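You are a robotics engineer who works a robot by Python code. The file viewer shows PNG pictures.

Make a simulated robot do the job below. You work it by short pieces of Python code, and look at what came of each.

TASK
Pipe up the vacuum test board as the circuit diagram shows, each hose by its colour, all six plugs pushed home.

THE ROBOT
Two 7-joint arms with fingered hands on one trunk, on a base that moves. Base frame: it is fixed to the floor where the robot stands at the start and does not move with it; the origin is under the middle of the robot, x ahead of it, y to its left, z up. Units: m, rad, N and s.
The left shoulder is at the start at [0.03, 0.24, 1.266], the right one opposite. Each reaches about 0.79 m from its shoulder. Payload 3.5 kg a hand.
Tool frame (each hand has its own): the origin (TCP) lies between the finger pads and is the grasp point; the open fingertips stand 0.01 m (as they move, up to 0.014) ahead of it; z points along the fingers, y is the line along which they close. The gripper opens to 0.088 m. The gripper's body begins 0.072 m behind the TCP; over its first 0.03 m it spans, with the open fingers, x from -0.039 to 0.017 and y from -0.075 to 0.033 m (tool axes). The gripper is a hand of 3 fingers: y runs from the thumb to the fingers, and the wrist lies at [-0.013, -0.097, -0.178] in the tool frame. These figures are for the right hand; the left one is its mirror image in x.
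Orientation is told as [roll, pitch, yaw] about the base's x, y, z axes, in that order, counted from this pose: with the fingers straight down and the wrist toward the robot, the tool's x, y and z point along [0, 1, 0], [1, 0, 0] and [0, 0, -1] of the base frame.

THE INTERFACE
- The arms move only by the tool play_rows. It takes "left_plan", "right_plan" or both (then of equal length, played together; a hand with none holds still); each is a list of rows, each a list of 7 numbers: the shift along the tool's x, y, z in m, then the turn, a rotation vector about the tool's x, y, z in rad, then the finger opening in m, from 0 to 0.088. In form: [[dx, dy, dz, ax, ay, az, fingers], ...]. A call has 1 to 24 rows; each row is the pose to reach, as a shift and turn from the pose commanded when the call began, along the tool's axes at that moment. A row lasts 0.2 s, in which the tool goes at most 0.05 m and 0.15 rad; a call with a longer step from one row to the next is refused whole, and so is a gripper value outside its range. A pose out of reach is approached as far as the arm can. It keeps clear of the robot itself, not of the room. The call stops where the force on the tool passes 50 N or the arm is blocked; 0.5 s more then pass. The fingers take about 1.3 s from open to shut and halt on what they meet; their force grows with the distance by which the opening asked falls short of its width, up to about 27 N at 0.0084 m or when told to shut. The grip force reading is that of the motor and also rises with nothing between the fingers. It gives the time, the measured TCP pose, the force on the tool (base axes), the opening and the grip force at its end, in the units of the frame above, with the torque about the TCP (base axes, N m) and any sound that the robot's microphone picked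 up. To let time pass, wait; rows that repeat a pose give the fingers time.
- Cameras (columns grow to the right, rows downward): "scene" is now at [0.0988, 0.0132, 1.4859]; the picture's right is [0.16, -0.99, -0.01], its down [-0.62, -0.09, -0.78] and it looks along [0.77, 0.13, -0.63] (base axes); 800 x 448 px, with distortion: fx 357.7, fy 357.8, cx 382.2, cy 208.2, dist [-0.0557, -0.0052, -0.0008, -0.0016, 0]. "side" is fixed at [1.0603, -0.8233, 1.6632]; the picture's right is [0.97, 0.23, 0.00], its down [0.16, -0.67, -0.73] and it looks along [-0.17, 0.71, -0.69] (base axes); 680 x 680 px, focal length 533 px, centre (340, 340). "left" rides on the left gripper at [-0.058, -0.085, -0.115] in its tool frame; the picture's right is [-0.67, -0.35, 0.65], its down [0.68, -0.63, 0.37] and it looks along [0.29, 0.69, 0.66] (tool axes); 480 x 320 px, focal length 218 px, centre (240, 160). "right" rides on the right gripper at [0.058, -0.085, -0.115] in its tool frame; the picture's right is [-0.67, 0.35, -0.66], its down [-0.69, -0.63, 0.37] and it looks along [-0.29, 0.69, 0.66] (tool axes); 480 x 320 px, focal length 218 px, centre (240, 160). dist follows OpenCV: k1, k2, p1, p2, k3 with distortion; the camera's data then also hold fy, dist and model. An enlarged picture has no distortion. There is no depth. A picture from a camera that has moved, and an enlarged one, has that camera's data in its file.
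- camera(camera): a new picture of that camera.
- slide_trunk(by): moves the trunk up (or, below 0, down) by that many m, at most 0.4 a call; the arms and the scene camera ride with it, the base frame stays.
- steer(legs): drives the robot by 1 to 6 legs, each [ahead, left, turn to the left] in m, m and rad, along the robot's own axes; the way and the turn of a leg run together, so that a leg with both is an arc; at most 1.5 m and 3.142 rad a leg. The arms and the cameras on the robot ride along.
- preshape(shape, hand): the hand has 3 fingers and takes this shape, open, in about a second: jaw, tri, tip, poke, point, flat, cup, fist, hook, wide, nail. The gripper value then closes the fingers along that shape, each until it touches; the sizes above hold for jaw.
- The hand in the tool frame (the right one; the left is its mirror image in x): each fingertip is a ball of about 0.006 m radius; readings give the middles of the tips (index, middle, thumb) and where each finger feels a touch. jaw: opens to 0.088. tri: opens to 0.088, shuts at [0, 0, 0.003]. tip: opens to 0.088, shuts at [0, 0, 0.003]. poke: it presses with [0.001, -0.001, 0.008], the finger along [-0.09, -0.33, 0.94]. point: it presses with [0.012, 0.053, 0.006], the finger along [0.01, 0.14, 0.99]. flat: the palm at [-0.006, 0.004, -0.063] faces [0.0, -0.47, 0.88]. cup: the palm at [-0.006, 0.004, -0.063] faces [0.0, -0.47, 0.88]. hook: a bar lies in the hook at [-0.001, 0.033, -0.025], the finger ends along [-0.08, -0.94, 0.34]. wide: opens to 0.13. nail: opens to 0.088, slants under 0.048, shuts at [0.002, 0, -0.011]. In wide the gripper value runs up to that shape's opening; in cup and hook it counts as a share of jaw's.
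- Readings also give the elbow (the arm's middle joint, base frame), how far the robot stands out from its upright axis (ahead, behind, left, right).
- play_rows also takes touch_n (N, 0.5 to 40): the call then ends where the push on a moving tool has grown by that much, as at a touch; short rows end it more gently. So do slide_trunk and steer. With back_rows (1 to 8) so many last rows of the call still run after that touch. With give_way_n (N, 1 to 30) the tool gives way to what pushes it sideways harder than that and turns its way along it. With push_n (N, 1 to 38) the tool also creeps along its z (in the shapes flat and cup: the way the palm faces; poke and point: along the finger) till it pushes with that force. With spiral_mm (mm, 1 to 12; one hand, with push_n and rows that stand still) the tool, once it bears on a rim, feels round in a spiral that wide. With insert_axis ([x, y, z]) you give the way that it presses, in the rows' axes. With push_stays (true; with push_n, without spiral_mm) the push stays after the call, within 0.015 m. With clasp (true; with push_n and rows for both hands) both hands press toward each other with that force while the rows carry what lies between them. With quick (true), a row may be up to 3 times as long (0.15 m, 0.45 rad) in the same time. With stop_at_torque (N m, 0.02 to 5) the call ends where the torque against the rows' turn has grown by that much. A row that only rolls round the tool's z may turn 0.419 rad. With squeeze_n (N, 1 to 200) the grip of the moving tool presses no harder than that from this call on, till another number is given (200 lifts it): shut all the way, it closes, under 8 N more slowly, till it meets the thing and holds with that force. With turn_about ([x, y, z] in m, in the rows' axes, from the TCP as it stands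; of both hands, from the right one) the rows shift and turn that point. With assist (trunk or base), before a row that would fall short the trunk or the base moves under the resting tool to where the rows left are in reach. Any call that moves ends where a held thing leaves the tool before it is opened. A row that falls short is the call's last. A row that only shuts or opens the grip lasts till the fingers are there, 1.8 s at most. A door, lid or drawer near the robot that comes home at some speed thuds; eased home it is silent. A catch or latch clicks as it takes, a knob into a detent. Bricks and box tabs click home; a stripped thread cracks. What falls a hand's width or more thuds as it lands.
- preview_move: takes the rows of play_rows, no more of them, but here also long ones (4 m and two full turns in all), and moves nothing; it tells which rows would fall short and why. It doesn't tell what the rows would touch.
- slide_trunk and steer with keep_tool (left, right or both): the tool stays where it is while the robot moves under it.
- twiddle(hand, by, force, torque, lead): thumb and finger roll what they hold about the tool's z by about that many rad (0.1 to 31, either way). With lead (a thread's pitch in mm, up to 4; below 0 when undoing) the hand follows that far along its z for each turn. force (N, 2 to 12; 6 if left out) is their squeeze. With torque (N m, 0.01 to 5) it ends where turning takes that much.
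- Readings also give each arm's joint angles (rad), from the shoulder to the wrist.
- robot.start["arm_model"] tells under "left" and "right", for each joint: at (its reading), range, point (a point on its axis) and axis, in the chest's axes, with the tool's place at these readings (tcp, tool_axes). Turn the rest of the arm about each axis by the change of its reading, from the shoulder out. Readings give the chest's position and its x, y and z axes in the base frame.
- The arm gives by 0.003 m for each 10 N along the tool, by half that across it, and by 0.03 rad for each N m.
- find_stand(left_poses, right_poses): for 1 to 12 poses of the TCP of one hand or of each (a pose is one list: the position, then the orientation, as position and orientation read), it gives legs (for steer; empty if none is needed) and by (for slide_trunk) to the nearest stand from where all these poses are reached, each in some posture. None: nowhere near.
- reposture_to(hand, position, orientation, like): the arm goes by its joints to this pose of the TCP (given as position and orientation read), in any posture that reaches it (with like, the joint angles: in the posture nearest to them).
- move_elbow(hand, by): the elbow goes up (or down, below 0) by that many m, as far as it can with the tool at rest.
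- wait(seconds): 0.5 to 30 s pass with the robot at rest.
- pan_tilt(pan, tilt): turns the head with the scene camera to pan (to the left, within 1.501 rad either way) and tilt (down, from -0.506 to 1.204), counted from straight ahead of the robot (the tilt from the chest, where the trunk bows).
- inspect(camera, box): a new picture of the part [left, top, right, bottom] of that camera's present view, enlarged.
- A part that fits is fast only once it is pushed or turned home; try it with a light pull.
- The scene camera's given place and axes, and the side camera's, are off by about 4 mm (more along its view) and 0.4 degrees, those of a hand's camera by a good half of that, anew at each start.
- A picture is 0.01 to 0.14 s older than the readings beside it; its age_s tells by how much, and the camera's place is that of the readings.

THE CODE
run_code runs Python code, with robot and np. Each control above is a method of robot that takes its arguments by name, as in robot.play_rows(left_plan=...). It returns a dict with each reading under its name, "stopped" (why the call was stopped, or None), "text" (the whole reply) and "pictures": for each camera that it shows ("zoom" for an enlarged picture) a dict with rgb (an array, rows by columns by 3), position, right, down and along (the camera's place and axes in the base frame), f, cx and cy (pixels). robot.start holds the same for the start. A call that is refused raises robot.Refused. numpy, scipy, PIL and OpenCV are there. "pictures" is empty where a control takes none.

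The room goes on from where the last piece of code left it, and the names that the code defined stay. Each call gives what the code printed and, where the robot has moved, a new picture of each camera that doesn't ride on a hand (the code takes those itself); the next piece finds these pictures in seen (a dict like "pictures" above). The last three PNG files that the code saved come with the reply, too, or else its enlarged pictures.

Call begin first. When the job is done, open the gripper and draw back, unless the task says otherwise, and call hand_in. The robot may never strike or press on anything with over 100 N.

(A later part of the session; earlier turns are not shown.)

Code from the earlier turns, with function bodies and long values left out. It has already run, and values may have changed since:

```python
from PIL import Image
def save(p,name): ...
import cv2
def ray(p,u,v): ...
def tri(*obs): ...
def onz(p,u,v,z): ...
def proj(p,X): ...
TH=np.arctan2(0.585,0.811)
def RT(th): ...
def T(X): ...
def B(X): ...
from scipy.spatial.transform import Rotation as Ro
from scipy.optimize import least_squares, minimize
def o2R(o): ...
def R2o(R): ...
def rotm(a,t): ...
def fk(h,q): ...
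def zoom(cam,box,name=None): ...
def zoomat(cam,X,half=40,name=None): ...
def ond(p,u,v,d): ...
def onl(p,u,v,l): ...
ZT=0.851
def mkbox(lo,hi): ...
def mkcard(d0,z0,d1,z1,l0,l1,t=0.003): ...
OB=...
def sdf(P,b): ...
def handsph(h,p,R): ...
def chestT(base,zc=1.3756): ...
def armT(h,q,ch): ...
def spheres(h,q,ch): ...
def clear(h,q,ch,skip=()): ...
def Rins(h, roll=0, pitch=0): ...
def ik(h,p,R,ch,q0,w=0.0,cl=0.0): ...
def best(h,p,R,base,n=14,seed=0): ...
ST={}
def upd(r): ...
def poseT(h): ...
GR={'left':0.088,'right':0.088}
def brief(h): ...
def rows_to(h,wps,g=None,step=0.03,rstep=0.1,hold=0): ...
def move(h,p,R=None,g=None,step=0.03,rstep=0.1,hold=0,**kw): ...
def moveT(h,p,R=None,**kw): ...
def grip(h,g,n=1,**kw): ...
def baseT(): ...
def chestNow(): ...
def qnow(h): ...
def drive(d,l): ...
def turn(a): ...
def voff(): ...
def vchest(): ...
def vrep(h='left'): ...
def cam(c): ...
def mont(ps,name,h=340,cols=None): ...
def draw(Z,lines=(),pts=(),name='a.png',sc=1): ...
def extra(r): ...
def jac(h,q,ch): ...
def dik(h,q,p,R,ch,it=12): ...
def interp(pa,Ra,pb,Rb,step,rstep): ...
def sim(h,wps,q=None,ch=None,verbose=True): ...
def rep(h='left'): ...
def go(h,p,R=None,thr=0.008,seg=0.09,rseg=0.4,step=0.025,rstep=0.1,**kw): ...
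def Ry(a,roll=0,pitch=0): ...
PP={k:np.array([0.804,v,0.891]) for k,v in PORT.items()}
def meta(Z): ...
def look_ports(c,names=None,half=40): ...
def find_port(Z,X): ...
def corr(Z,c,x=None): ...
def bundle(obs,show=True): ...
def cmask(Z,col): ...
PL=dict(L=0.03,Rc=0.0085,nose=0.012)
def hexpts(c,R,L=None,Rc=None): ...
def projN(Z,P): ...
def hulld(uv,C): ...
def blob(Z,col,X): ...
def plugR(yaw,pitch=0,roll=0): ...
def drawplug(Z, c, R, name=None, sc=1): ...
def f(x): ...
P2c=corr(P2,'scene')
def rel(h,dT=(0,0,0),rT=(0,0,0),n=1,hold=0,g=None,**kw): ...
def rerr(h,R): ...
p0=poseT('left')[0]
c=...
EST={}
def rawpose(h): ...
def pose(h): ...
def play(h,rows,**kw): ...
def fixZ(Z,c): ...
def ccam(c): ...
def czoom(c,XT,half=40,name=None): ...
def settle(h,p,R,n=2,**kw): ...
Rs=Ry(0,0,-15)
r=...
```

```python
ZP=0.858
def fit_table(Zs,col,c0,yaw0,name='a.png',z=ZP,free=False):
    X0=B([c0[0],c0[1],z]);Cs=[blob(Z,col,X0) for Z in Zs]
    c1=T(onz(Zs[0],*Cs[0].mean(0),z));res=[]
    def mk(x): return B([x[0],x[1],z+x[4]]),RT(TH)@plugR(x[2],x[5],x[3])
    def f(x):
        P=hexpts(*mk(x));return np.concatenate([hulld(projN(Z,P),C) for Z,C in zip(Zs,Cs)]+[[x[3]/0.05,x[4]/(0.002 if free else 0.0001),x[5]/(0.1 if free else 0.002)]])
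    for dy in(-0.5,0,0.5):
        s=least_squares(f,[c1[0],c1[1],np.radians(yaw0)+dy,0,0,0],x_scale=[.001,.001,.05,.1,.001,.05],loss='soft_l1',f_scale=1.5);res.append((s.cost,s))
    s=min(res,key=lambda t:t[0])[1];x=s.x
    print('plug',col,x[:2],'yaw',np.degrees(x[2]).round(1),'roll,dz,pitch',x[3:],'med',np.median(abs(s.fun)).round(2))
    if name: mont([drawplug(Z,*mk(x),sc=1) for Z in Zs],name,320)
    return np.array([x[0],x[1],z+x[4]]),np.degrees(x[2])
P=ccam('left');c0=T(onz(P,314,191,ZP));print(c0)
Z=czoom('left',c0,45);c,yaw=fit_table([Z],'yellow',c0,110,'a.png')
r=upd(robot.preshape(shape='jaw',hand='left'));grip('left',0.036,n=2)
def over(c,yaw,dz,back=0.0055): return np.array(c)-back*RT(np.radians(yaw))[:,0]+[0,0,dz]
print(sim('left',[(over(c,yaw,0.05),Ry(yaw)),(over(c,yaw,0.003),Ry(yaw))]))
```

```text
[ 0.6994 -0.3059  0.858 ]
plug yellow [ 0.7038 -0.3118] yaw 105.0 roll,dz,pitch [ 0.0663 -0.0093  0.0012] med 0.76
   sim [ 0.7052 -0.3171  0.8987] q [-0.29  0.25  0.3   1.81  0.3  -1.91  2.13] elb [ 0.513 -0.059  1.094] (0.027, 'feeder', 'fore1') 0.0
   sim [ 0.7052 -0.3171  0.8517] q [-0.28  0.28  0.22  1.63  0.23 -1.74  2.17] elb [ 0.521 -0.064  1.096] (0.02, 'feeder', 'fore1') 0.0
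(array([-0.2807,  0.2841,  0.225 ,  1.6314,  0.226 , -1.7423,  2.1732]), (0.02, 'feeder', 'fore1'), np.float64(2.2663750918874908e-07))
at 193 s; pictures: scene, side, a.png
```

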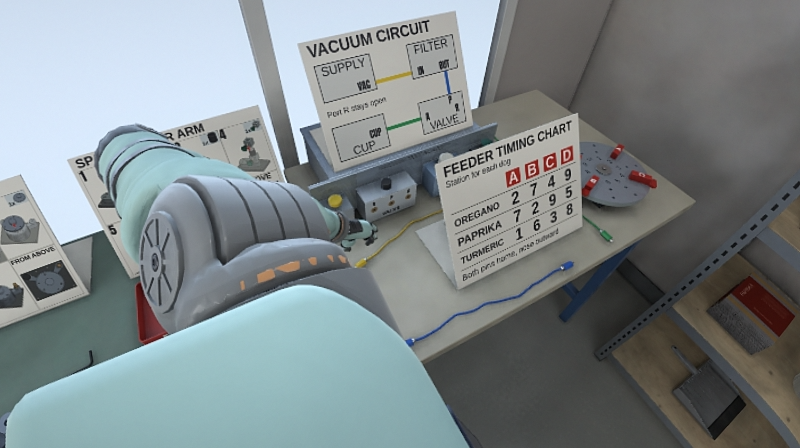

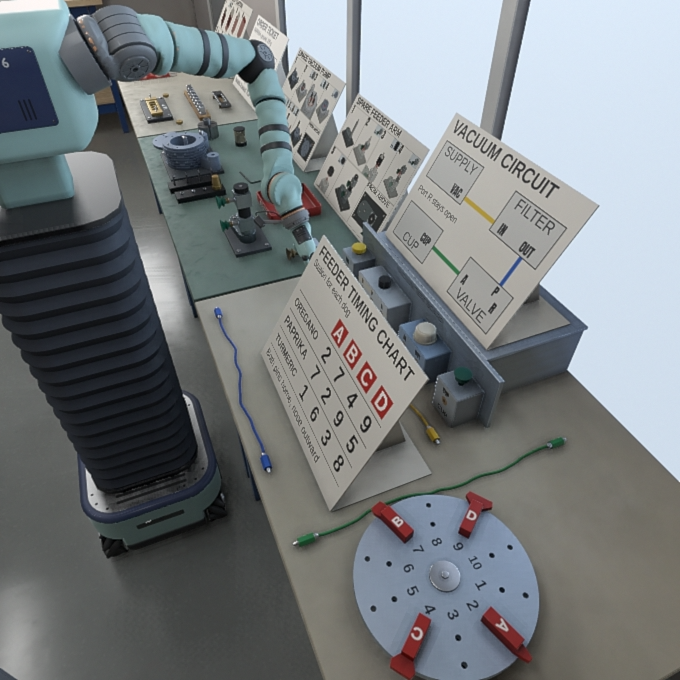

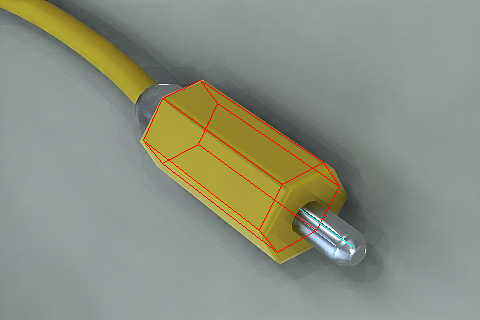

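```python
def chull(c,n=160):
    H=cv2.convexHull(c.astype(np.float32))[:,0,:].astype(float);H=np.vstack([H,H[:1]]);s=np.r_[0,np.cumsum(np.linalg.norm(np.diff(H,axis=0),axis=1))];t=np.linspace(0,s[-1],n,endpoint=False)
    return np.stack([np.interp(t,s,H[:,0]),np.interp(t,s,H[:,1])],1)
def rob(r,c=1.5): return np.sign(r)*c*np.sqrt(np.log1p((r/c)**2))
def fit_table(Zs,col,c0,yaw0,name='a.png',z=ZP,free=False):
    X0=B([c0[0],c0[1],z]);Cs=[chull(blob(Z,col,X0)) for Z in Zs]
    c1=T(onz(Zs[0],*Cs[0].mean(0),z));res=[]
    def mk(x): return B([x[0],x[1],z+x[4]]),RT(TH)@plugR(x[2],x[5],x[3])
    def f(x,c):
        P=hexpts(*mk(x));return np.concatenate([rob(hulld(projN(Z,P),C),c) for Z,C in zip(Zs,Cs)]+[[x[3]/(0.2 if free else 0.03),x[4]/(0.001 if free else 0.00002),x[5]/(0.05 if free else 0.001)]])
    for dy in(-0.5,0,0.5):
        x=[c1[0],c1[1],np.radians(yaw0)+dy,0,0,0]
        for c in(10,2): s=least_squares(f,x,x_scale=[.001,.001,.05,.1,.001,.05],args=(c,));x=s.x
        res.append((s.cost,s))
    s=min(res,key=lambda t:t[0])[1];x=s.x
    print('plug',col,x[:2],'yaw',np.degrees(x[2]).round(1),'roll,dz,pitch',x[3:],'med',np.median(abs(s.fun)).round(2))
    if name: mont([drawplug(Z,*mk(x),sc=1) for Z in Zs],name,320)
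    return np.array([x[0],x[1],z+x[4]]),np.degrees(x[2])
c,yaw=fit_table([Z],'yellow',c0,110,'a.png')
def elbow_to(zmin,h='left'):
    e=ST[h+'_elbow'][2]
    if e<zmin: upd(robot.move_elbow(hand=h,by=float(zmin-e+0.02)))
def go(h,p,R=None,thr=0.008,seg=0.07,rseg=0.35,step=0.025,rstep=0.1,emin=None,**kw):
    pa,Ra=poseT(h);p=np.array(p,float);R=Ra if R is None else R
    for pp,RR in interp(pa,Ra,p,R,seg,rseg):
        if emin: elbow_to(emin,h)
        q,w,e=sim(h,[(pp,RR)],verbose=False)
        if w[0]<thr or e>0.004: print('!! not moving: predicted',w,round(e,4),'at',pp);rep(h);return False
        r=moveT(h,pp,RR,step=step,rstep=rstep,**kw)
        if r['stopped'] or np.linalg.norm(poseT(h)[0]-pp)>0.008: print('!! stopped');rep(h);return False
    rep(h);return True
def slide_base(l,d=0.194,keep=None):
    b=baseT();v=RT(b[2]).T@[d-b[0],l-b[1],0];kw={'keep_tool':keep} if keep else {}
    r=upd(robot.steer(legs=[[float(v[0]),float(v[1]),0.]],**kw));extra(r);EST.clear();print('base',baseT(),r['stopped']);return r
go('left',(0.70,-0.31,0.95),Ry(50),emin=1.2)
slide_base(-0.25,keep='left');rep()
go('left',over(c,yaw,0.04)+[0,0.01,0],Ry(yaw),emin=1.17)
Z2=czoom('left',c,45);c,yaw=fit_table([Z2],'yellow',c,yaw,'b.png');save(cam('left'),'c.png')
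```

```text
plug yellow [ 0.6995 -0.3058] yaw 104.3 roll,dz,pitch [ 0.1289 -0.     -0.0005] med 0.76
t=196.7 left pT=[ 0.6998 -0.3101  0.95  ] elbowT=[0.6619 0.0223 1.2487] F_T=[-0.7 -0.5  0. ] w=0.0368 gf=0.1 q=[-0.73  0.95  0.03  2.07  0.45 -1.14  1.69] stop=None
   clear [(0.081, 'knobs', 'fing'), (0.083, 'boxes', 'fing'), (0.107, 'feeder', 'fore5')]
base [ 0.1904 -0.2514 -1.5749] None
t=200.2 left pT=[ 0.6992 -0.3113  0.95  ] elbowT=[ 0.6187 -0.0221  1.313 ] F_T=[-0.1  0.1 -0.3] w=0.0368 gf=0.0 q=[-1.16  0.85  0.13  2.14  0.14 -0.78  1.69] stop=None
   clear [(0.083, 'knobs', 'fing'), (0.085, 'boxes', 'fing'), (0.12, 'table', 'fing')]
t=204.4 left pT=[ 0.6999 -0.3009  0.8969] elbowT=[ 0.5095 -0.059   1.1667] F_T=[-0.5  1.4  0.3] w=0.0368 gf=0.1 q=[-0.78  0.32  0.25  2.03  0.32 -1.63  2.15] stop=None
   clear [(0.065, 'chart', 'cam'), (0.067, 'table', 'fing'), (0.069, 'boxes', 'fing')]
plug yellow [ 0.7023 -0.3019] yaw 104.7 roll,dz,pitch [-0.0354 -0.     -0.0003] med 0.14
at 204 s; pictures: scene, side, a.png, b.png, c.png
```

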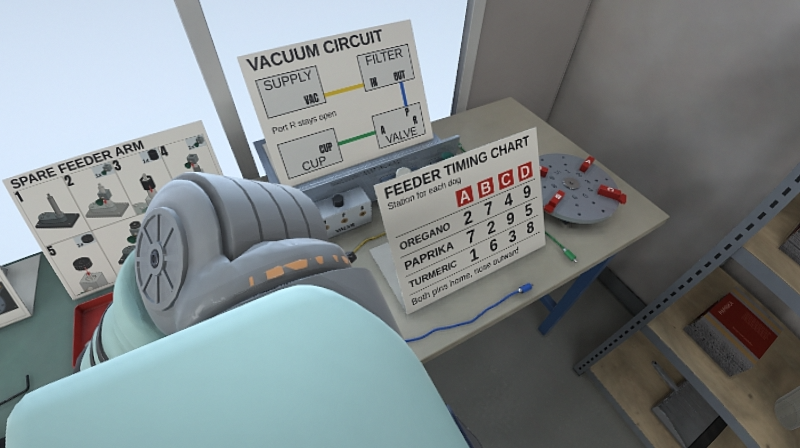

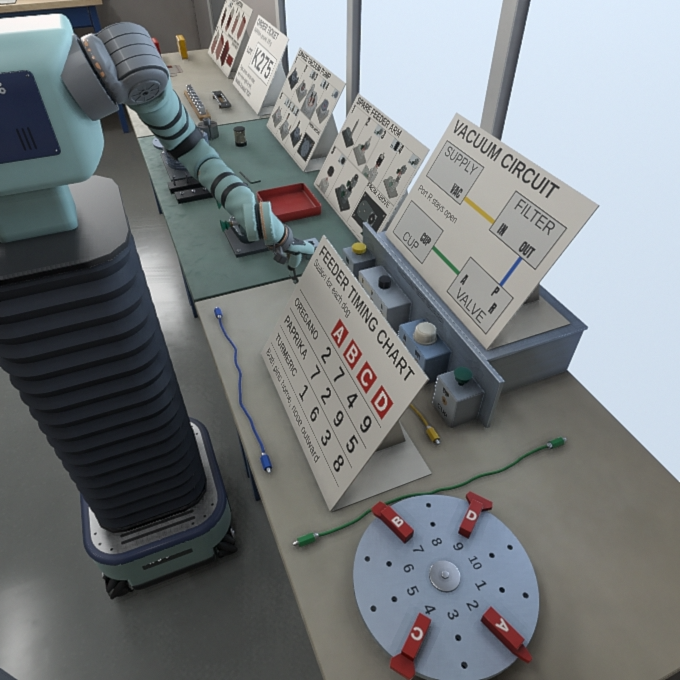

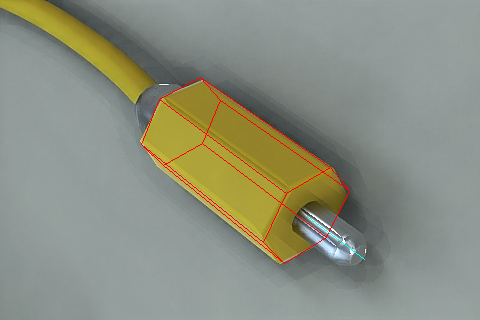

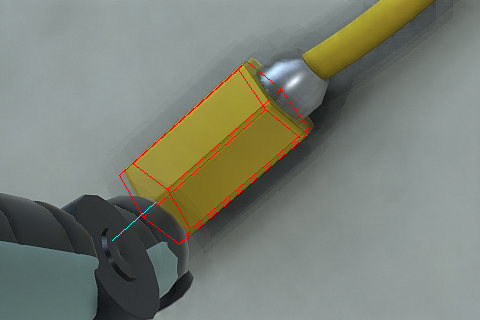

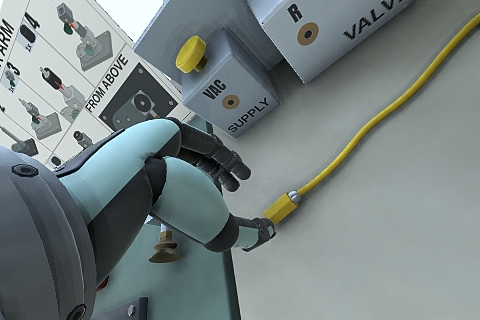

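```python
def see_ports(c='left',names=None,half=40,pr=True):
    P=ccam(c);H,W=P['rgb'].shape[:2];got={}
    for k in names or PP:
        X=B(PP[k]);d=X-P['position']
        if d@P['along']<0.03: continue
        u,v=proj(P,X)
        if not(8<u<W-8 and 8<v<H-8): continue
        hh=half*H/W;u=np.clip(u,half,W-half);v=np.clip(v,hh,H-hh)
        Z=fixZ(zoom(c,[u-half,v-hh,u+half,v+hh]),c);b=find_port(Z,X)
        if b:
            got[k]=(meta(Z),b[1]);o,r=ray(Z,*b[1])
            if pr: print('    ',c,k,'off(l,z) mm',((T(ond(Z,*b[1],PP[k][0]))-PP[k])[1:]*1000).round(1),'r',round(b[2]*1000,2),'ray',T(r).round(2))
    return got
g1=see_ports()
go('left',(0.71,-0.33,0.93),Ry(80),emin=1.17);g2=see_ports()
Z3=czoom('left',c,45);fit_table([Z3],'yellow',c,yaw,'b.png')
go('left',(0.70,-0.36,0.93),Ry(50),emin=1.17);g3=see_ports()
Z4=czoom('left',c,45);fit_table([Z4],'yellow',c,yaw,'c.png')
see_ports('scene',half=67);
```

```text
left VAC off(l,z) mm [-0.5  3.2] r 8.7 ray [ 0.79  0.33 -0.52]
     left R off(l,z) mm [0.3 3.2] r 8.77 ray [ 0.83 -0.07 -0.55]
t=207.2 left pT=[ 0.7098 -0.3295  0.9312] elbowT=[ 0.6041 -0.0476  1.2428] F_T=[-0.5  0.2  0.7] w=0.0368 gf=0.1 q=[-0.92  0.73  0.1   2.12  0.38 -1.38  2.1 ] stop=None
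   clear [(0.062, 'boxes', 'fing'), (0.064, 'knobs', 'fing'), (0.078, 'chart', 'cam')]
     left R off(l,z) mm [-0.   1.4] r 8.73 ray [ 0.79 -0.09 -0.61]
     left P off(l,z) mm [0.  1.4] r 8.74 ray [ 0.76 -0.28 -0.59]
     left A off(l,z) mm [0.2 1.4] r 8.76 ray [ 0.71 -0.44 -0.55]
plug yellow [ 0.7006 -0.3033] yaw 104.7 roll,dz,pitch [ 0.0041 -0.     -0.0006] med 0.41
t=209.3 left pT=[ 0.7001 -0.3596  0.9296] elbowT=[ 0.647  -0.065   1.2915] F_T=[0.5 0.5 0.1] w=0.0368 gf=0.1 q=[-0.97  0.96  0.    2.07  0.17 -0.91  1.83] stop=None
   clear [(0.073, 'boxes', 'fing'), (0.077, 'knobs', 'fing'), (0.099, 'table', 'fing')]
     left P off(l,z) mm [-1.2  1.2] r 8.7 ray [ 0.77 -0.34 -0.54]
     left A off(l,z) mm [-1.2  1. ] r 8.67 ray [ 0.71 -0.49 -0.5 ]
     left IN off(l,z) mm [-1.6  0.6] r 8.6 ray [ 0.59 -0.69 -0.41]
plug yellow [ 0.7008 -0.3041] yaw 104.6 roll,dz,pitch [ 0.0155 -0.     -0.0009] med 0.23
     scene P off(l,z) mm [0.6 0.3] r 8.55 ray [ 0.61 -0.19 -0.77]
     scene A off(l,z) mm [0.6 0.5] r 8.56 ray [ 0.6  -0.24 -0.76]
at 209 s; pictures: scene, side, b.png, c.png
```

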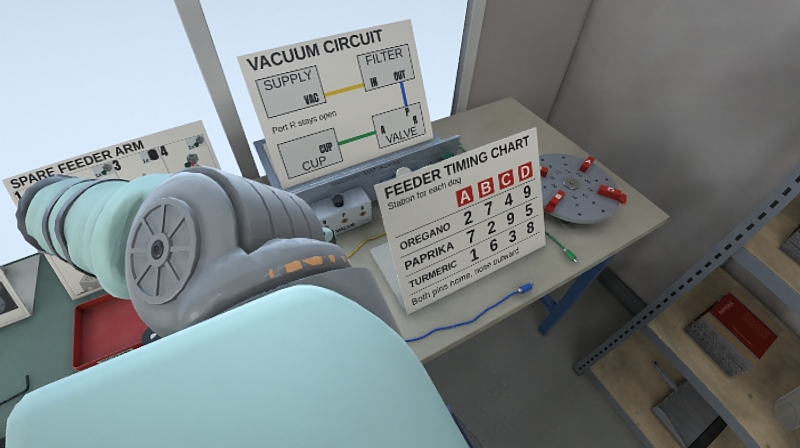

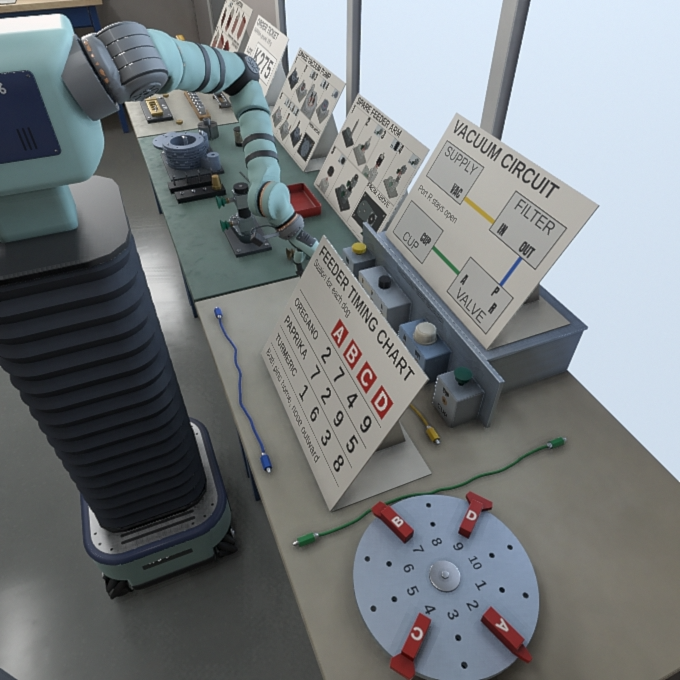

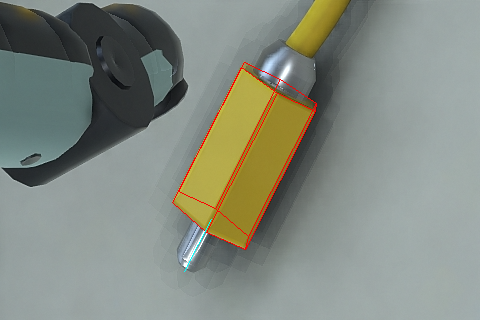

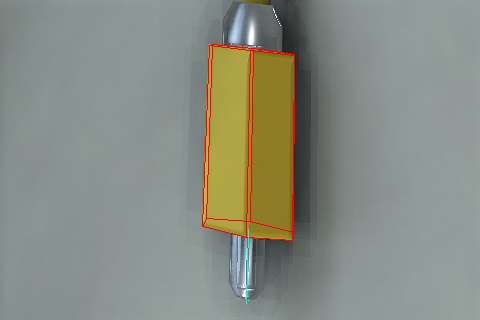

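```python
c=np.array([0.7007,-0.3037,ZP]);yaw=104.7
def touchdown(c,yaw,pitch=0,back=0.0055,emin=1.15,g=0.03,h='left'):
    R=RT(np.radians(yaw))@Rins('left',0,np.radians(pitch))
    grip(h,g,n=1)
    if not go(h,over(c,yaw,0.03,back),R,emin=emin): return None
    moveT(h,over(c,yaw,0.012,back),R)
    r=moveT(h,over(c,yaw,-0.005,back),R,step=0.0015,touch_n=2);rep(h);print(ST[h+'_fingertips'])
    return R
R=touchdown(c,yaw)
def look_plug(col,c,yaw,name='a.png'):
    p,Rr=poseT('left');zt=p[2]-0.0098;Z=czoom('left',[c[0],c[1],zt+0.007],50);c2,y2=fit_table([Z],col,c,yaw,name,z=zt+0.007)
    print('table',round(zt,4),'plug centre in tool',(c2-p)@Rr);return c2,y2
c2,y2=look_plug('yellow',c,yaw)
```

```text
t=214.2 left pT=[ 0.7022 -0.3083  0.8874] elbowT=[ 0.5385 -0.0612  1.173 ] F_T=[-0.7 -0.3  0.1] w=0.028 gf=0.0 q=[-0.77  0.44  0.16  1.99  0.38 -1.66  2.3 ] stop=None
   clear [(0.055, 'chart', 'cam'), (0.059, 'table', 'fing'), (0.068, 'boxes', 'fing')]
  > left_touch: [-, [0.0061, 0.0203, 0.01], -]
  > stopped in row 10 (left hand): the force on the tool changed by as much as was asked; the commanded pose now lies on the row's line, as far along as the tool got
t=217.2 left pT=[ 0.7014 -0.3086  0.8615] elbowT=[ 0.541  -0.0741  1.1642] F_T=[0.1 0.4 0.8] w=0.0287 gf=0.0 q=[-0.73  0.44  0.11  1.88  0.31 -1.58  2.32] stop=stopped in row 10 (left hand): the force on the tool changed by as much as was asked; the commanded pose now lies on the row's line, as far along as the tool got
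   clear [(0.031, 'table', 'fing'), (0.055, 'chart', 'cam'), (0.068, 'feeder', 'fore2')]
[[-0.005, 0.0215, 0.0041], [0.0086, 0.0211, 0.0043], [0.0005, -0.0212, 0.0036]]
plug yellow [ 0.6987 -0.3027] yaw 105.8 roll,dz,pitch [-0.0704 -0.     -0.0001] med 0.72
table 0.8517 plug centre in tool [ 0.0064 -0.001   0.0028]
at 217 s; pictures: scene, side, a.png
```

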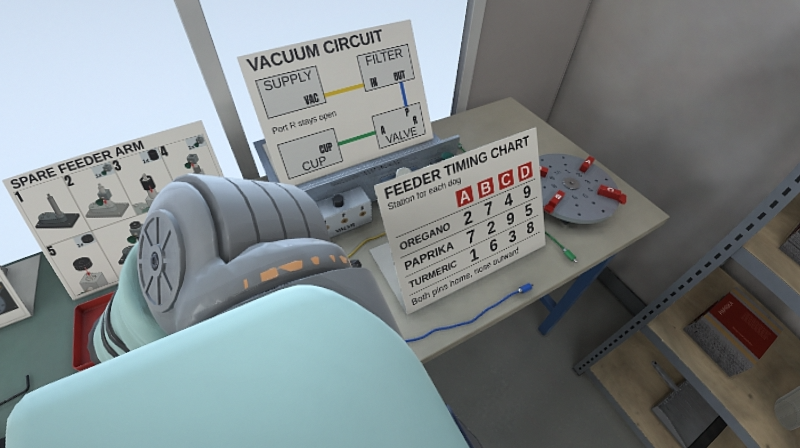

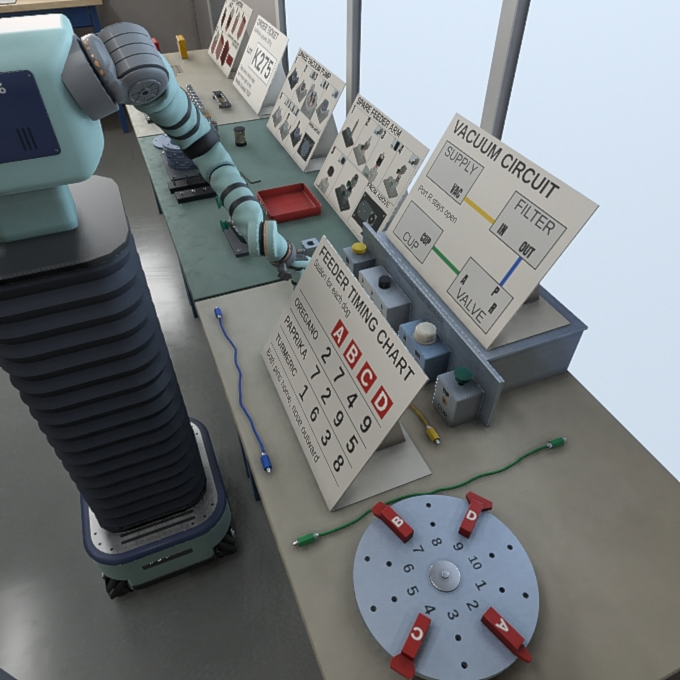

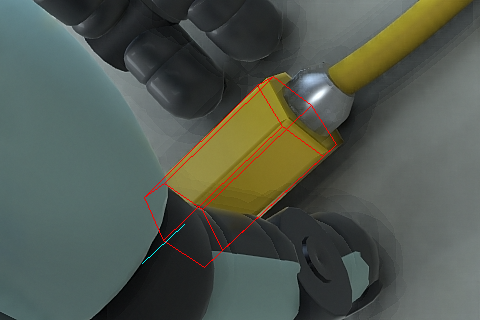

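```python
grip('left',0.02,n=2);print(ST['left_fingertips'],ST['left_force'])
rel('left',(0,0,-0.0008),hold=1);print(ST['left_force'])
r=grip('left',0.0,n=3,squeeze_n=12);print(ST['left_fingertips'],ST['left_force'],ST['left_gripper_width'],ST['left_grip_force'])
Za=fixZ(zoom('left',[200,160,300,227]),'left')
rel('left',(0,0,0.024),n=4,hold=2);rep();print(ST['left_fingertips'])
Zb=fixZ(zoom('left',[200,160,300,227]),'left');mont([Za,Zb],'a.png',480);save(cam('left'),'b.png')
```

```text
> left_touch: [[-0.0055, 0.0086, 0.0042], [0.0089, 0.0096, 0.0036], [-0.0012, -0.0072, 0.004]]
[[-0.0052, 0.0125, 0.0029], [0.0089, 0.0148, 0.0028], [0.0013, -0.0107, 0.0008]] [-0.3, -0.5, 2.6]
  > left_touch: [[-0.0076, 0.0151, 0.009], [0.006, 0.0138, 0.0101], [-0.0034, -0.0171, 0.0102]]
[0.5, 0.4, 2.4]
  > left_touch: [[-0.0054, 0.0074, 0.0007], [0.0097, 0.009, 0.0011], [0.0001, -0.0084, 0.0032]]
[[-0.0046, 0.0122, 0.0016], [0.0093, 0.0136, 0.0022], [0.0001, -0.0109, 0.0018]] [-0.2, -0.5, 1.6] 0.0154 11.3
  > left_touch: [[-0.0049, 0.0083, 0.0003], [0.0097, 0.0091, 0.0017], [-0.0003, -0.0077, 0.0029]]
t=221.5 left pT=[ 0.702  -0.3089  0.8839] elbowT=[ 0.538  -0.0638  1.1702] F_T=[-0.1  0.2  0.5] w=0.0151 gf=11.9 q=[-0.76  0.43  0.15  1.97  0.36 -1.65  2.3 ] stop=None
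   clear [(0.054, 'table', 'fing'), (0.055, 'chart', 'cam'), (0.069, 'boxes', 'fing')]
[[-0.0046, 0.0122, 0.0016], [0.0089, 0.013, 0.003], [0.0001, -0.0109, 0.0018]]
at 222 s; pictures: scene, side, a.png, b.png
```

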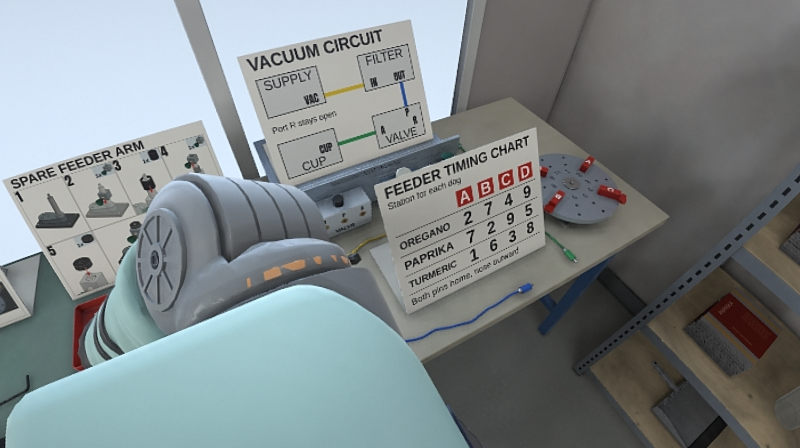

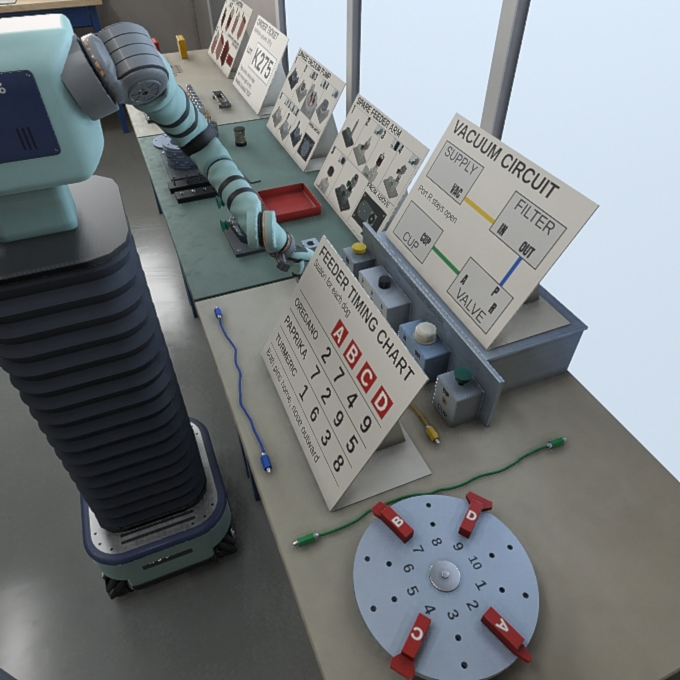

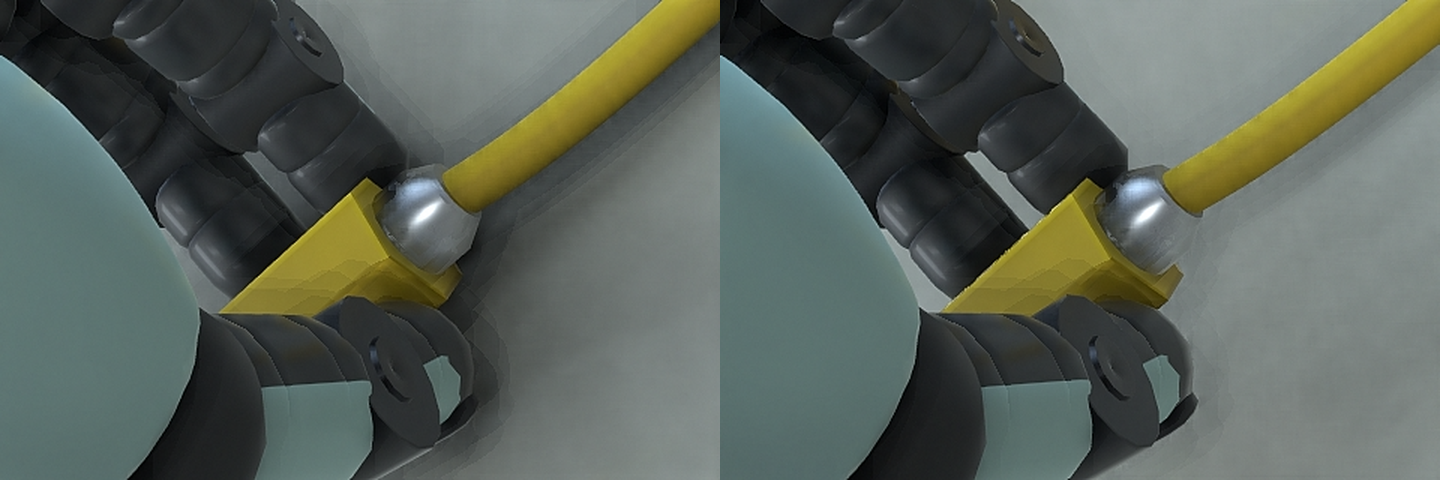

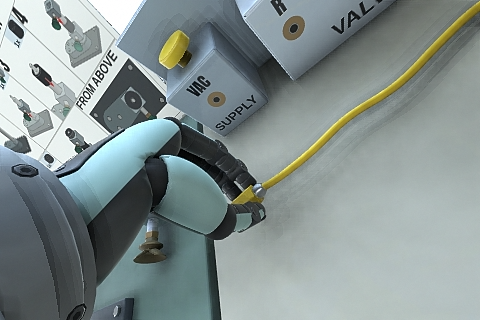

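```python
r=grip('left',0.0,n=2,squeeze_n=20);print(ST['left_fingertips'],ST['left_gripper_width'],ST['left_grip_force'])
go('left',(0.66,-0.27,0.95),Ry(100),emin=1.17)
slide_base(-0.12,d=0.17,keep='left');rep()
go('left',(0.56,-0.22,1.0),Ry(100),emin=1.17)
save(cam('left'),'a.png');Zb=fixZ(zoom('left',[200,160,300,227],'b.png'),'left');zoom('side',[180,200,460,480],'c.png');
```

```text
> left_touch: [[-0.0056, 0.007, 0.0007], [0.0093, 0.0078, 0.0011], [-0.0007, -0.0069, 0.0025]]
[[-0.0047, 0.0103, 0.0018], [0.008, 0.0127, 0.0024], [0.0001, -0.0109, 0.0018]] 0.0133 19.4
  > left_touch: [[-0.0051, 0.0087, 0.0002], [0.0079, 0.0074, 0.0002], [0.0004, -0.0076, 0.0033]]
  > left_touch: [[-0.0051, 0.0076, 0.0008], [0.0074, 0.0079, 0.0006], [-0.0003, -0.0068, 0.0029]]
t=224.1 left pT=[ 0.6598 -0.2703  0.95  ] elbowT=[ 0.5192 -0.0079  1.2228] F_T=[0.  0.4 0.2] w=0.0128 gf=20.2 q=[-1.    0.41  0.15  2.3   0.37 -1.7   2.28] stop=None
   clear [(0.113, 'feeder', 'fore4'), (0.115, 'part', 'fing'), (0.117, 'chart', 'cam')]
  > left_touch: [[-0.005, 0.0074, 0.0026], [0.0083, 0.0081, 0.0003], [-0.0007, -0.007, 0.0025]]
base [ 0.1687 -0.1197 -1.5749] None
t=227.5 left pT=[ 0.6595 -0.2693  0.9504] elbowT=[0.5159 0.0102 1.1308] F_T=[ 0.1  0.  -0.7] w=0.0123 gf=19.9 q=[-0.54  0.38  0.22  2.14  0.53 -2.07  2.26] stop=None
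   clear [(0.059, 'feeder', 'fore2'), (0.114, 'part', 'fing'), (0.118, 'chart', 'cam')]
  > left_touch: [[-0.0051, 0.0074, 0.002], [0.008, 0.0082, 0.0004], [-0.0004, -0.0072, 0.0018]]
!! not moving: predicted (0.091, 'feeder', 'fore0') 0.0091 at [ 0.56 -0.22  1.  ]
t=230.6 left pT=[ 0.6109 -0.2444  0.9751] elbowT=[0.5939 0.0273 1.1897] F_T=[ 0.4  0.6 -0.9] w=0.0122 gf=19.8 q=[-0.64  0.72 -0.07  2.34  0.86 -2.33  2.88] stop=None
   clear [(0.098, 'feeder', 'fore3'), (0.126, 'part', 'fing'), (0.144, 'table', 'fing')]
at 231 s; pictures: scene, side, a.png, b.png, c.png
```

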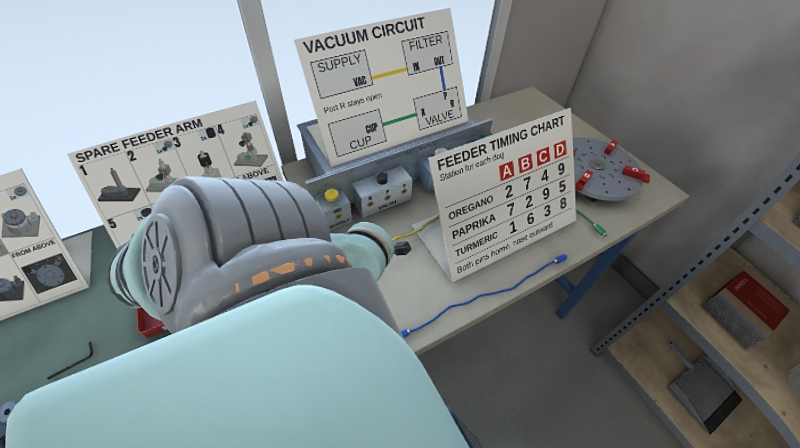

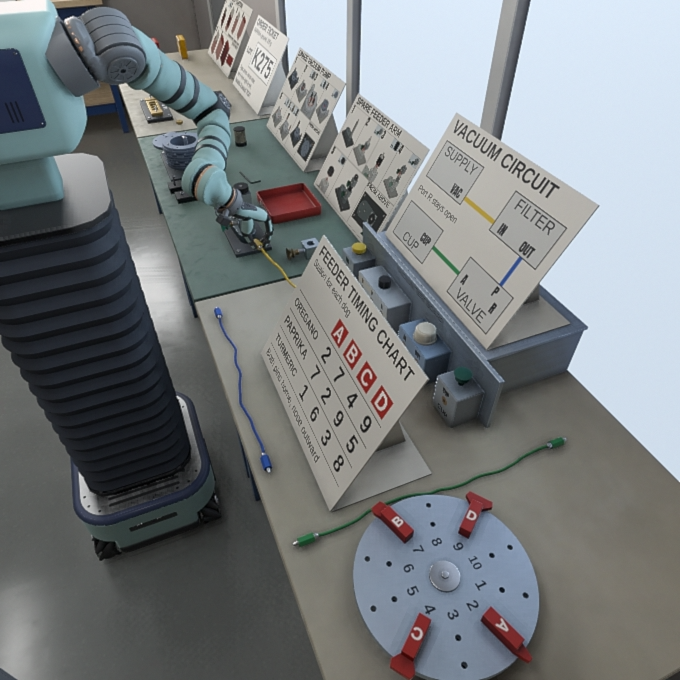

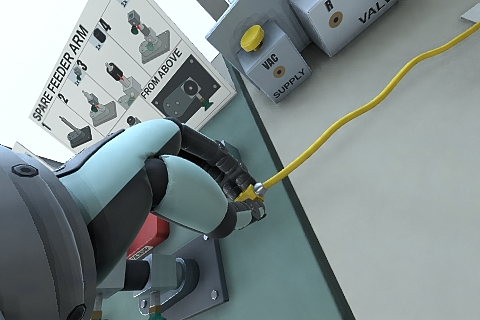

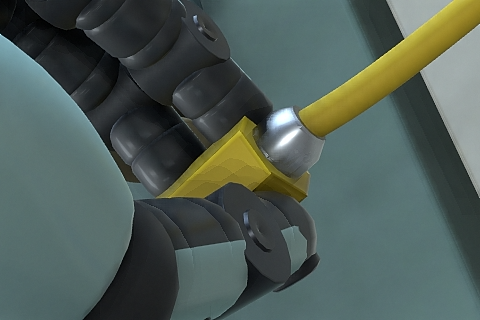

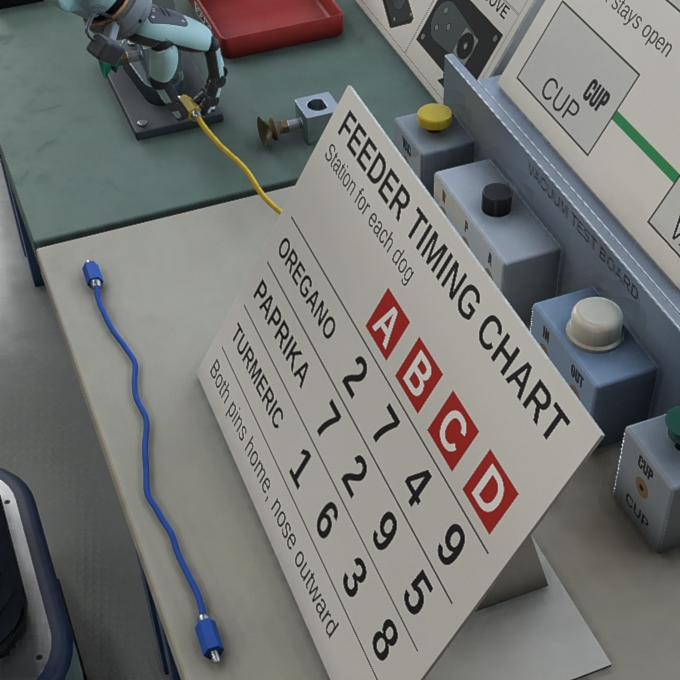

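```python
for n,u in [('fix1',(319,208)),('fix1b',(339,212)),('fix2',(286,205)),('fix2b',(307,210)),('pump',(272,197)),('disc',(150,168)),('edge',(130,191)),('edge2',(570,288)),('plate',(428,197))]:
    print(n,T(onz(P2c,*u,ZT)))
def toolcam(Z,h='left'):
    p,R=pose(h);Z=dict(Z);Z['position']=R.T@(Z['position']-p)
    for k in('right','down','along'): Z[k]=R.T@Z[k]
    return Z
Zt=toolcam(fixZ(zoom('left',[215,170,295,223]),'left'))
im=np.asarray(Zt['rgb']).astype(np.uint8);Image.fromarray(im).resize((1440,960),Image.LANCZOS).save('a.png')
p,R=poseT('left');czoom('side',p,57,'b.png');print(ST['left_fingertips'])
```

```text
fix1 [0.4914 0.2985 0.851 ]
fix1b [0.492  0.2521 0.851 ]
fix2 [0.481  0.3732 0.851 ]
fix2b [0.4798 0.3221 0.851 ]
pump [0.4941 0.4143 0.851 ]
disc [0.503  0.7636 0.851 ]
edge [0.4258 0.7634 0.851 ]
edge2 [ 0.4323 -0.2227  0.851 ]
plate [0.5794 0.0749 0.851 ]
[[-0.0053, 0.0114, 0.002], [0.0084, 0.0111, 0.0021], [-0.0009, -0.0099, 0.0016]]
at 231 s; pictures: a.png, b.png
```

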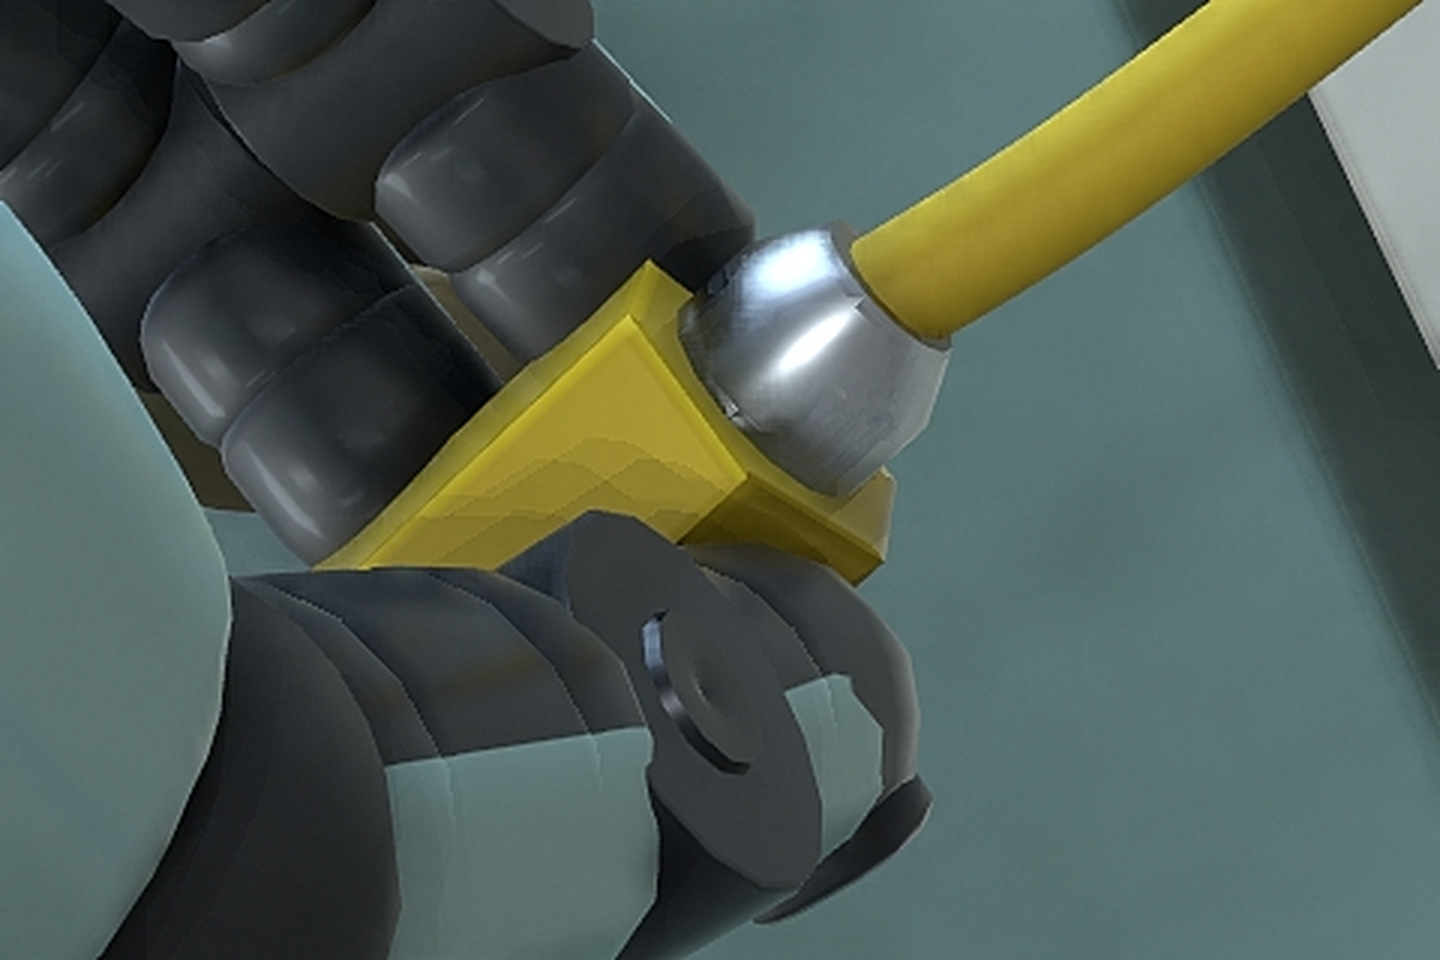

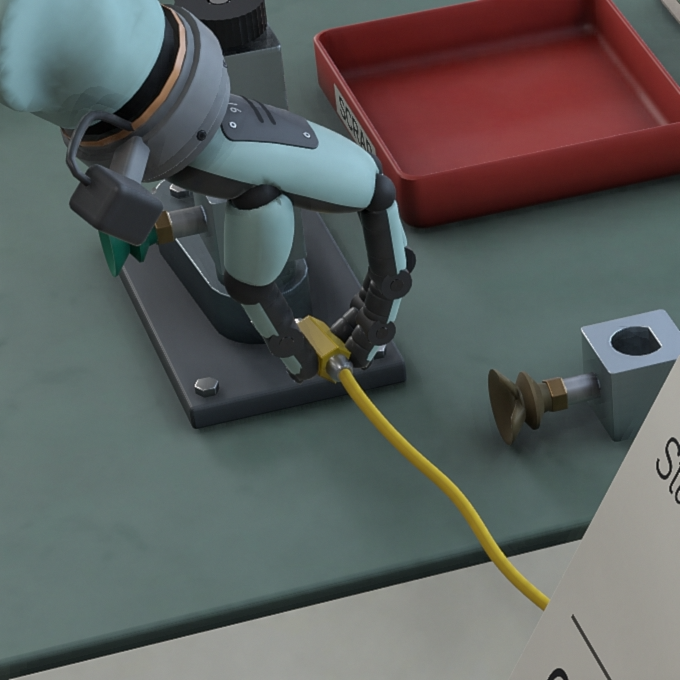

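```python
def fit_hand(Zt,verts,edges,sc=3,x0=None,name='a.png',ywt=0.0006):
    # verts: {k:(u,v)} rear vertices, k numbering round the hexagon; edges: {k:(u,v)} a far point on the long edge from vertex k
    def mk(x): return np.array(x[:3]),plugR(x[3],x[4],x[5])
    def f(x):
        c,R=mk(x);uv=projN(Zt,hexpts(c,R));out=[]
        for k,p in verts.items(): out+=list(uv[6+k%6]-np.array(p)/sc)
        for k,p in edges.items():
            a,b=uv[6+k%6],uv[k%6];n=np.array([b[1]-a[1],a[0]-b[0]]);out.append(2*n@(np.array(p)/sc-a)/np.linalg.norm(n))
        ft=np.array(ST['left_fingertips']);ymid=(ft[:2,1].mean()+ft[2,1])/2
        out.append((c[1]-c[0]*np.tan(x[3])-ymid)/ywt)
        return np.array(out)
    s=min([least_squares(f,[0.0055,0,0.002,0,0,r0],x_scale=[.001]*3+[.05]*3) for r0 in np.arange(6)*np.pi/3+0.4],key=lambda s:s.cost)
    c,R=mk(s.x);tip=c+R[:,0]*(PL['L']/2+PL['nose'])
    print('centre',c,'yaw,pitch,roll',np.degrees(s.x[3:]).round(1),'tip',tip,'res',s.fun.round(1))
    if name: drawplug(Zt,c,R,name,sc=2)
    return c,R
v=[(650,260),(631,316),(749,472),(884,562),(888,470)];e=[(316,568),(360,568),(680,543)]
for sg in(1,-1):
    cT,RTp=fit_hand(Zt,{sg*i:p for i,p in enumerate(v)},{sg*i:p for i,p in enumerate(e)},name='a%d.png'%sg)
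```

```text
centre [ 0.0042 -0.0017 -0.0013] yaw,pitch,roll [-25.1  28.8 -61.9] tip [ 0.0225 -0.0102 -0.0124] res [-0.4 -2.5  2.   3.2 -0.7 -0.7 -2.5 -3.3  3.8  5.7  4.6 -7.2  4.3 -0.6]
centre [0.0057 0.0011 0.0019] yaw,pitch,roll [ -1.2   1.6 -19.2] tip [0.0287 0.0006 0.0013] res [-0.5 -3.4 -0.3 -0.   0.5  1.3 -0.2 -1.4  0.5  3.5  0.8 -1.9  1.   0.8]
at 231 s; pictures: a1.png, a-1.png
```

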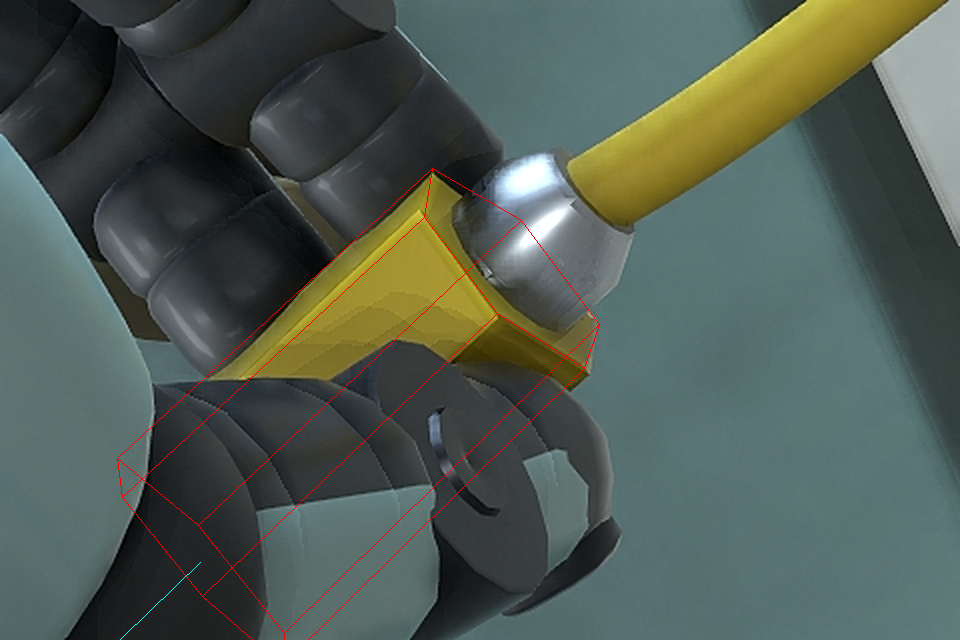

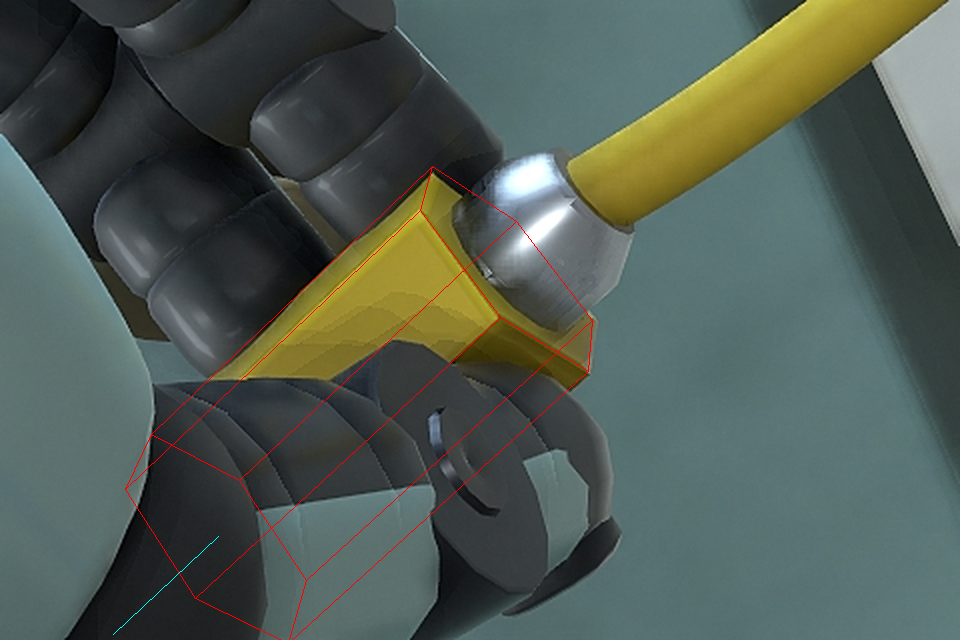

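```python
go('left',(0.70,-0.25,0.92),Ry(95),emin=1.15)
slide_base(-0.25,d=0.19,keep='left')
go('left',(0.752,-0.245,0.885),Ry(93),emin=1.15,thr=0.004)
r=moveT('left',(0.752,-0.245,0.853),Ry(93),step=0.002,touch_n=2);rep()
save(cam('left'),'a.png')
```

```text
> left_touch: [[-0.0047, 0.0081, 0.0018], [0.0081, 0.0077, 0.0014], [0.0003, -0.0073, 0.0021]]
  > left_touch: [[-0.0048, 0.0062, 0.0014], [0.0082, 0.0085, 0.0017], [0.0003, -0.0071, 0.0019]]
t=232.9 left pT=[ 0.6994 -0.2502  0.9203] elbowT=[0.6144 0.0171 1.2107] F_T=[ 0.1  0.7 -0.1] w=0.0122 gf=20.0 q=[-0.65  0.8   0.    2.    0.61 -1.73  2.46] stop=None
   clear [(0.077, 'boxes', 'fing'), (0.078, 'feeder', 'fore4'), (0.081, 'part', 'fing')]
  > left_touch: [[-0.0055, 0.007, 0.0022], [0.0083, 0.0072, 0.0017], [0.0, -0.0064, 0.0023]]
base [ 0.1926 -0.2504 -1.5729] None
  > left_touch: [[-0.005, 0.0077, 0.001], [0.0089, 0.0066, 0.0017], [-0.0009, -0.0071, 0.0024]]
t=237.4 left pT=[ 0.7528 -0.2455  0.8854] elbowT=[ 0.6362 -0.051   1.2801] F_T=[-0.3  0.7 -0.5] w=0.0122 gf=19.9 q=[-0.99  0.89 -0.04  1.89  0.31 -1.19  2.46] stop=None
   clear [(0.033, 'boxes', 'fing'), (0.048, 'knobs', 'palm2'), (0.056, 'table', 'fing')]
  > left_touch: [[-0.0045, 0.0068, 0.0026], [0.0084, 0.0079, 0.002], [-0.0008, -0.0063, 0.0031]]
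  > stopped in row 15 (left hand): the force on the tool changed by as much as was asked; the commanded pose now lies on the row's line, as far along as the tool got
t=240.9 left pT=[ 0.7525 -0.2451  0.8603] elbowT=[ 0.627  -0.0564  1.26  ] F_T=[0.6 0.8 0.6] w=0.0122 gf=19.9 q=[-0.93  0.85 -0.09  1.79  0.26 -1.13  2.44] stop=stopped in row 15 (left hand): the force on the tool changed by as much as was asked; the commanded pose now lies on the row's line, as far along as the tool got
   clear [(0.03, 'table', 'fing'), (0.033, 'boxes', 'palm2'), (0.049, 'knobs', 'palm2')]
at 241 s; pictures: scene, side, a.png
```

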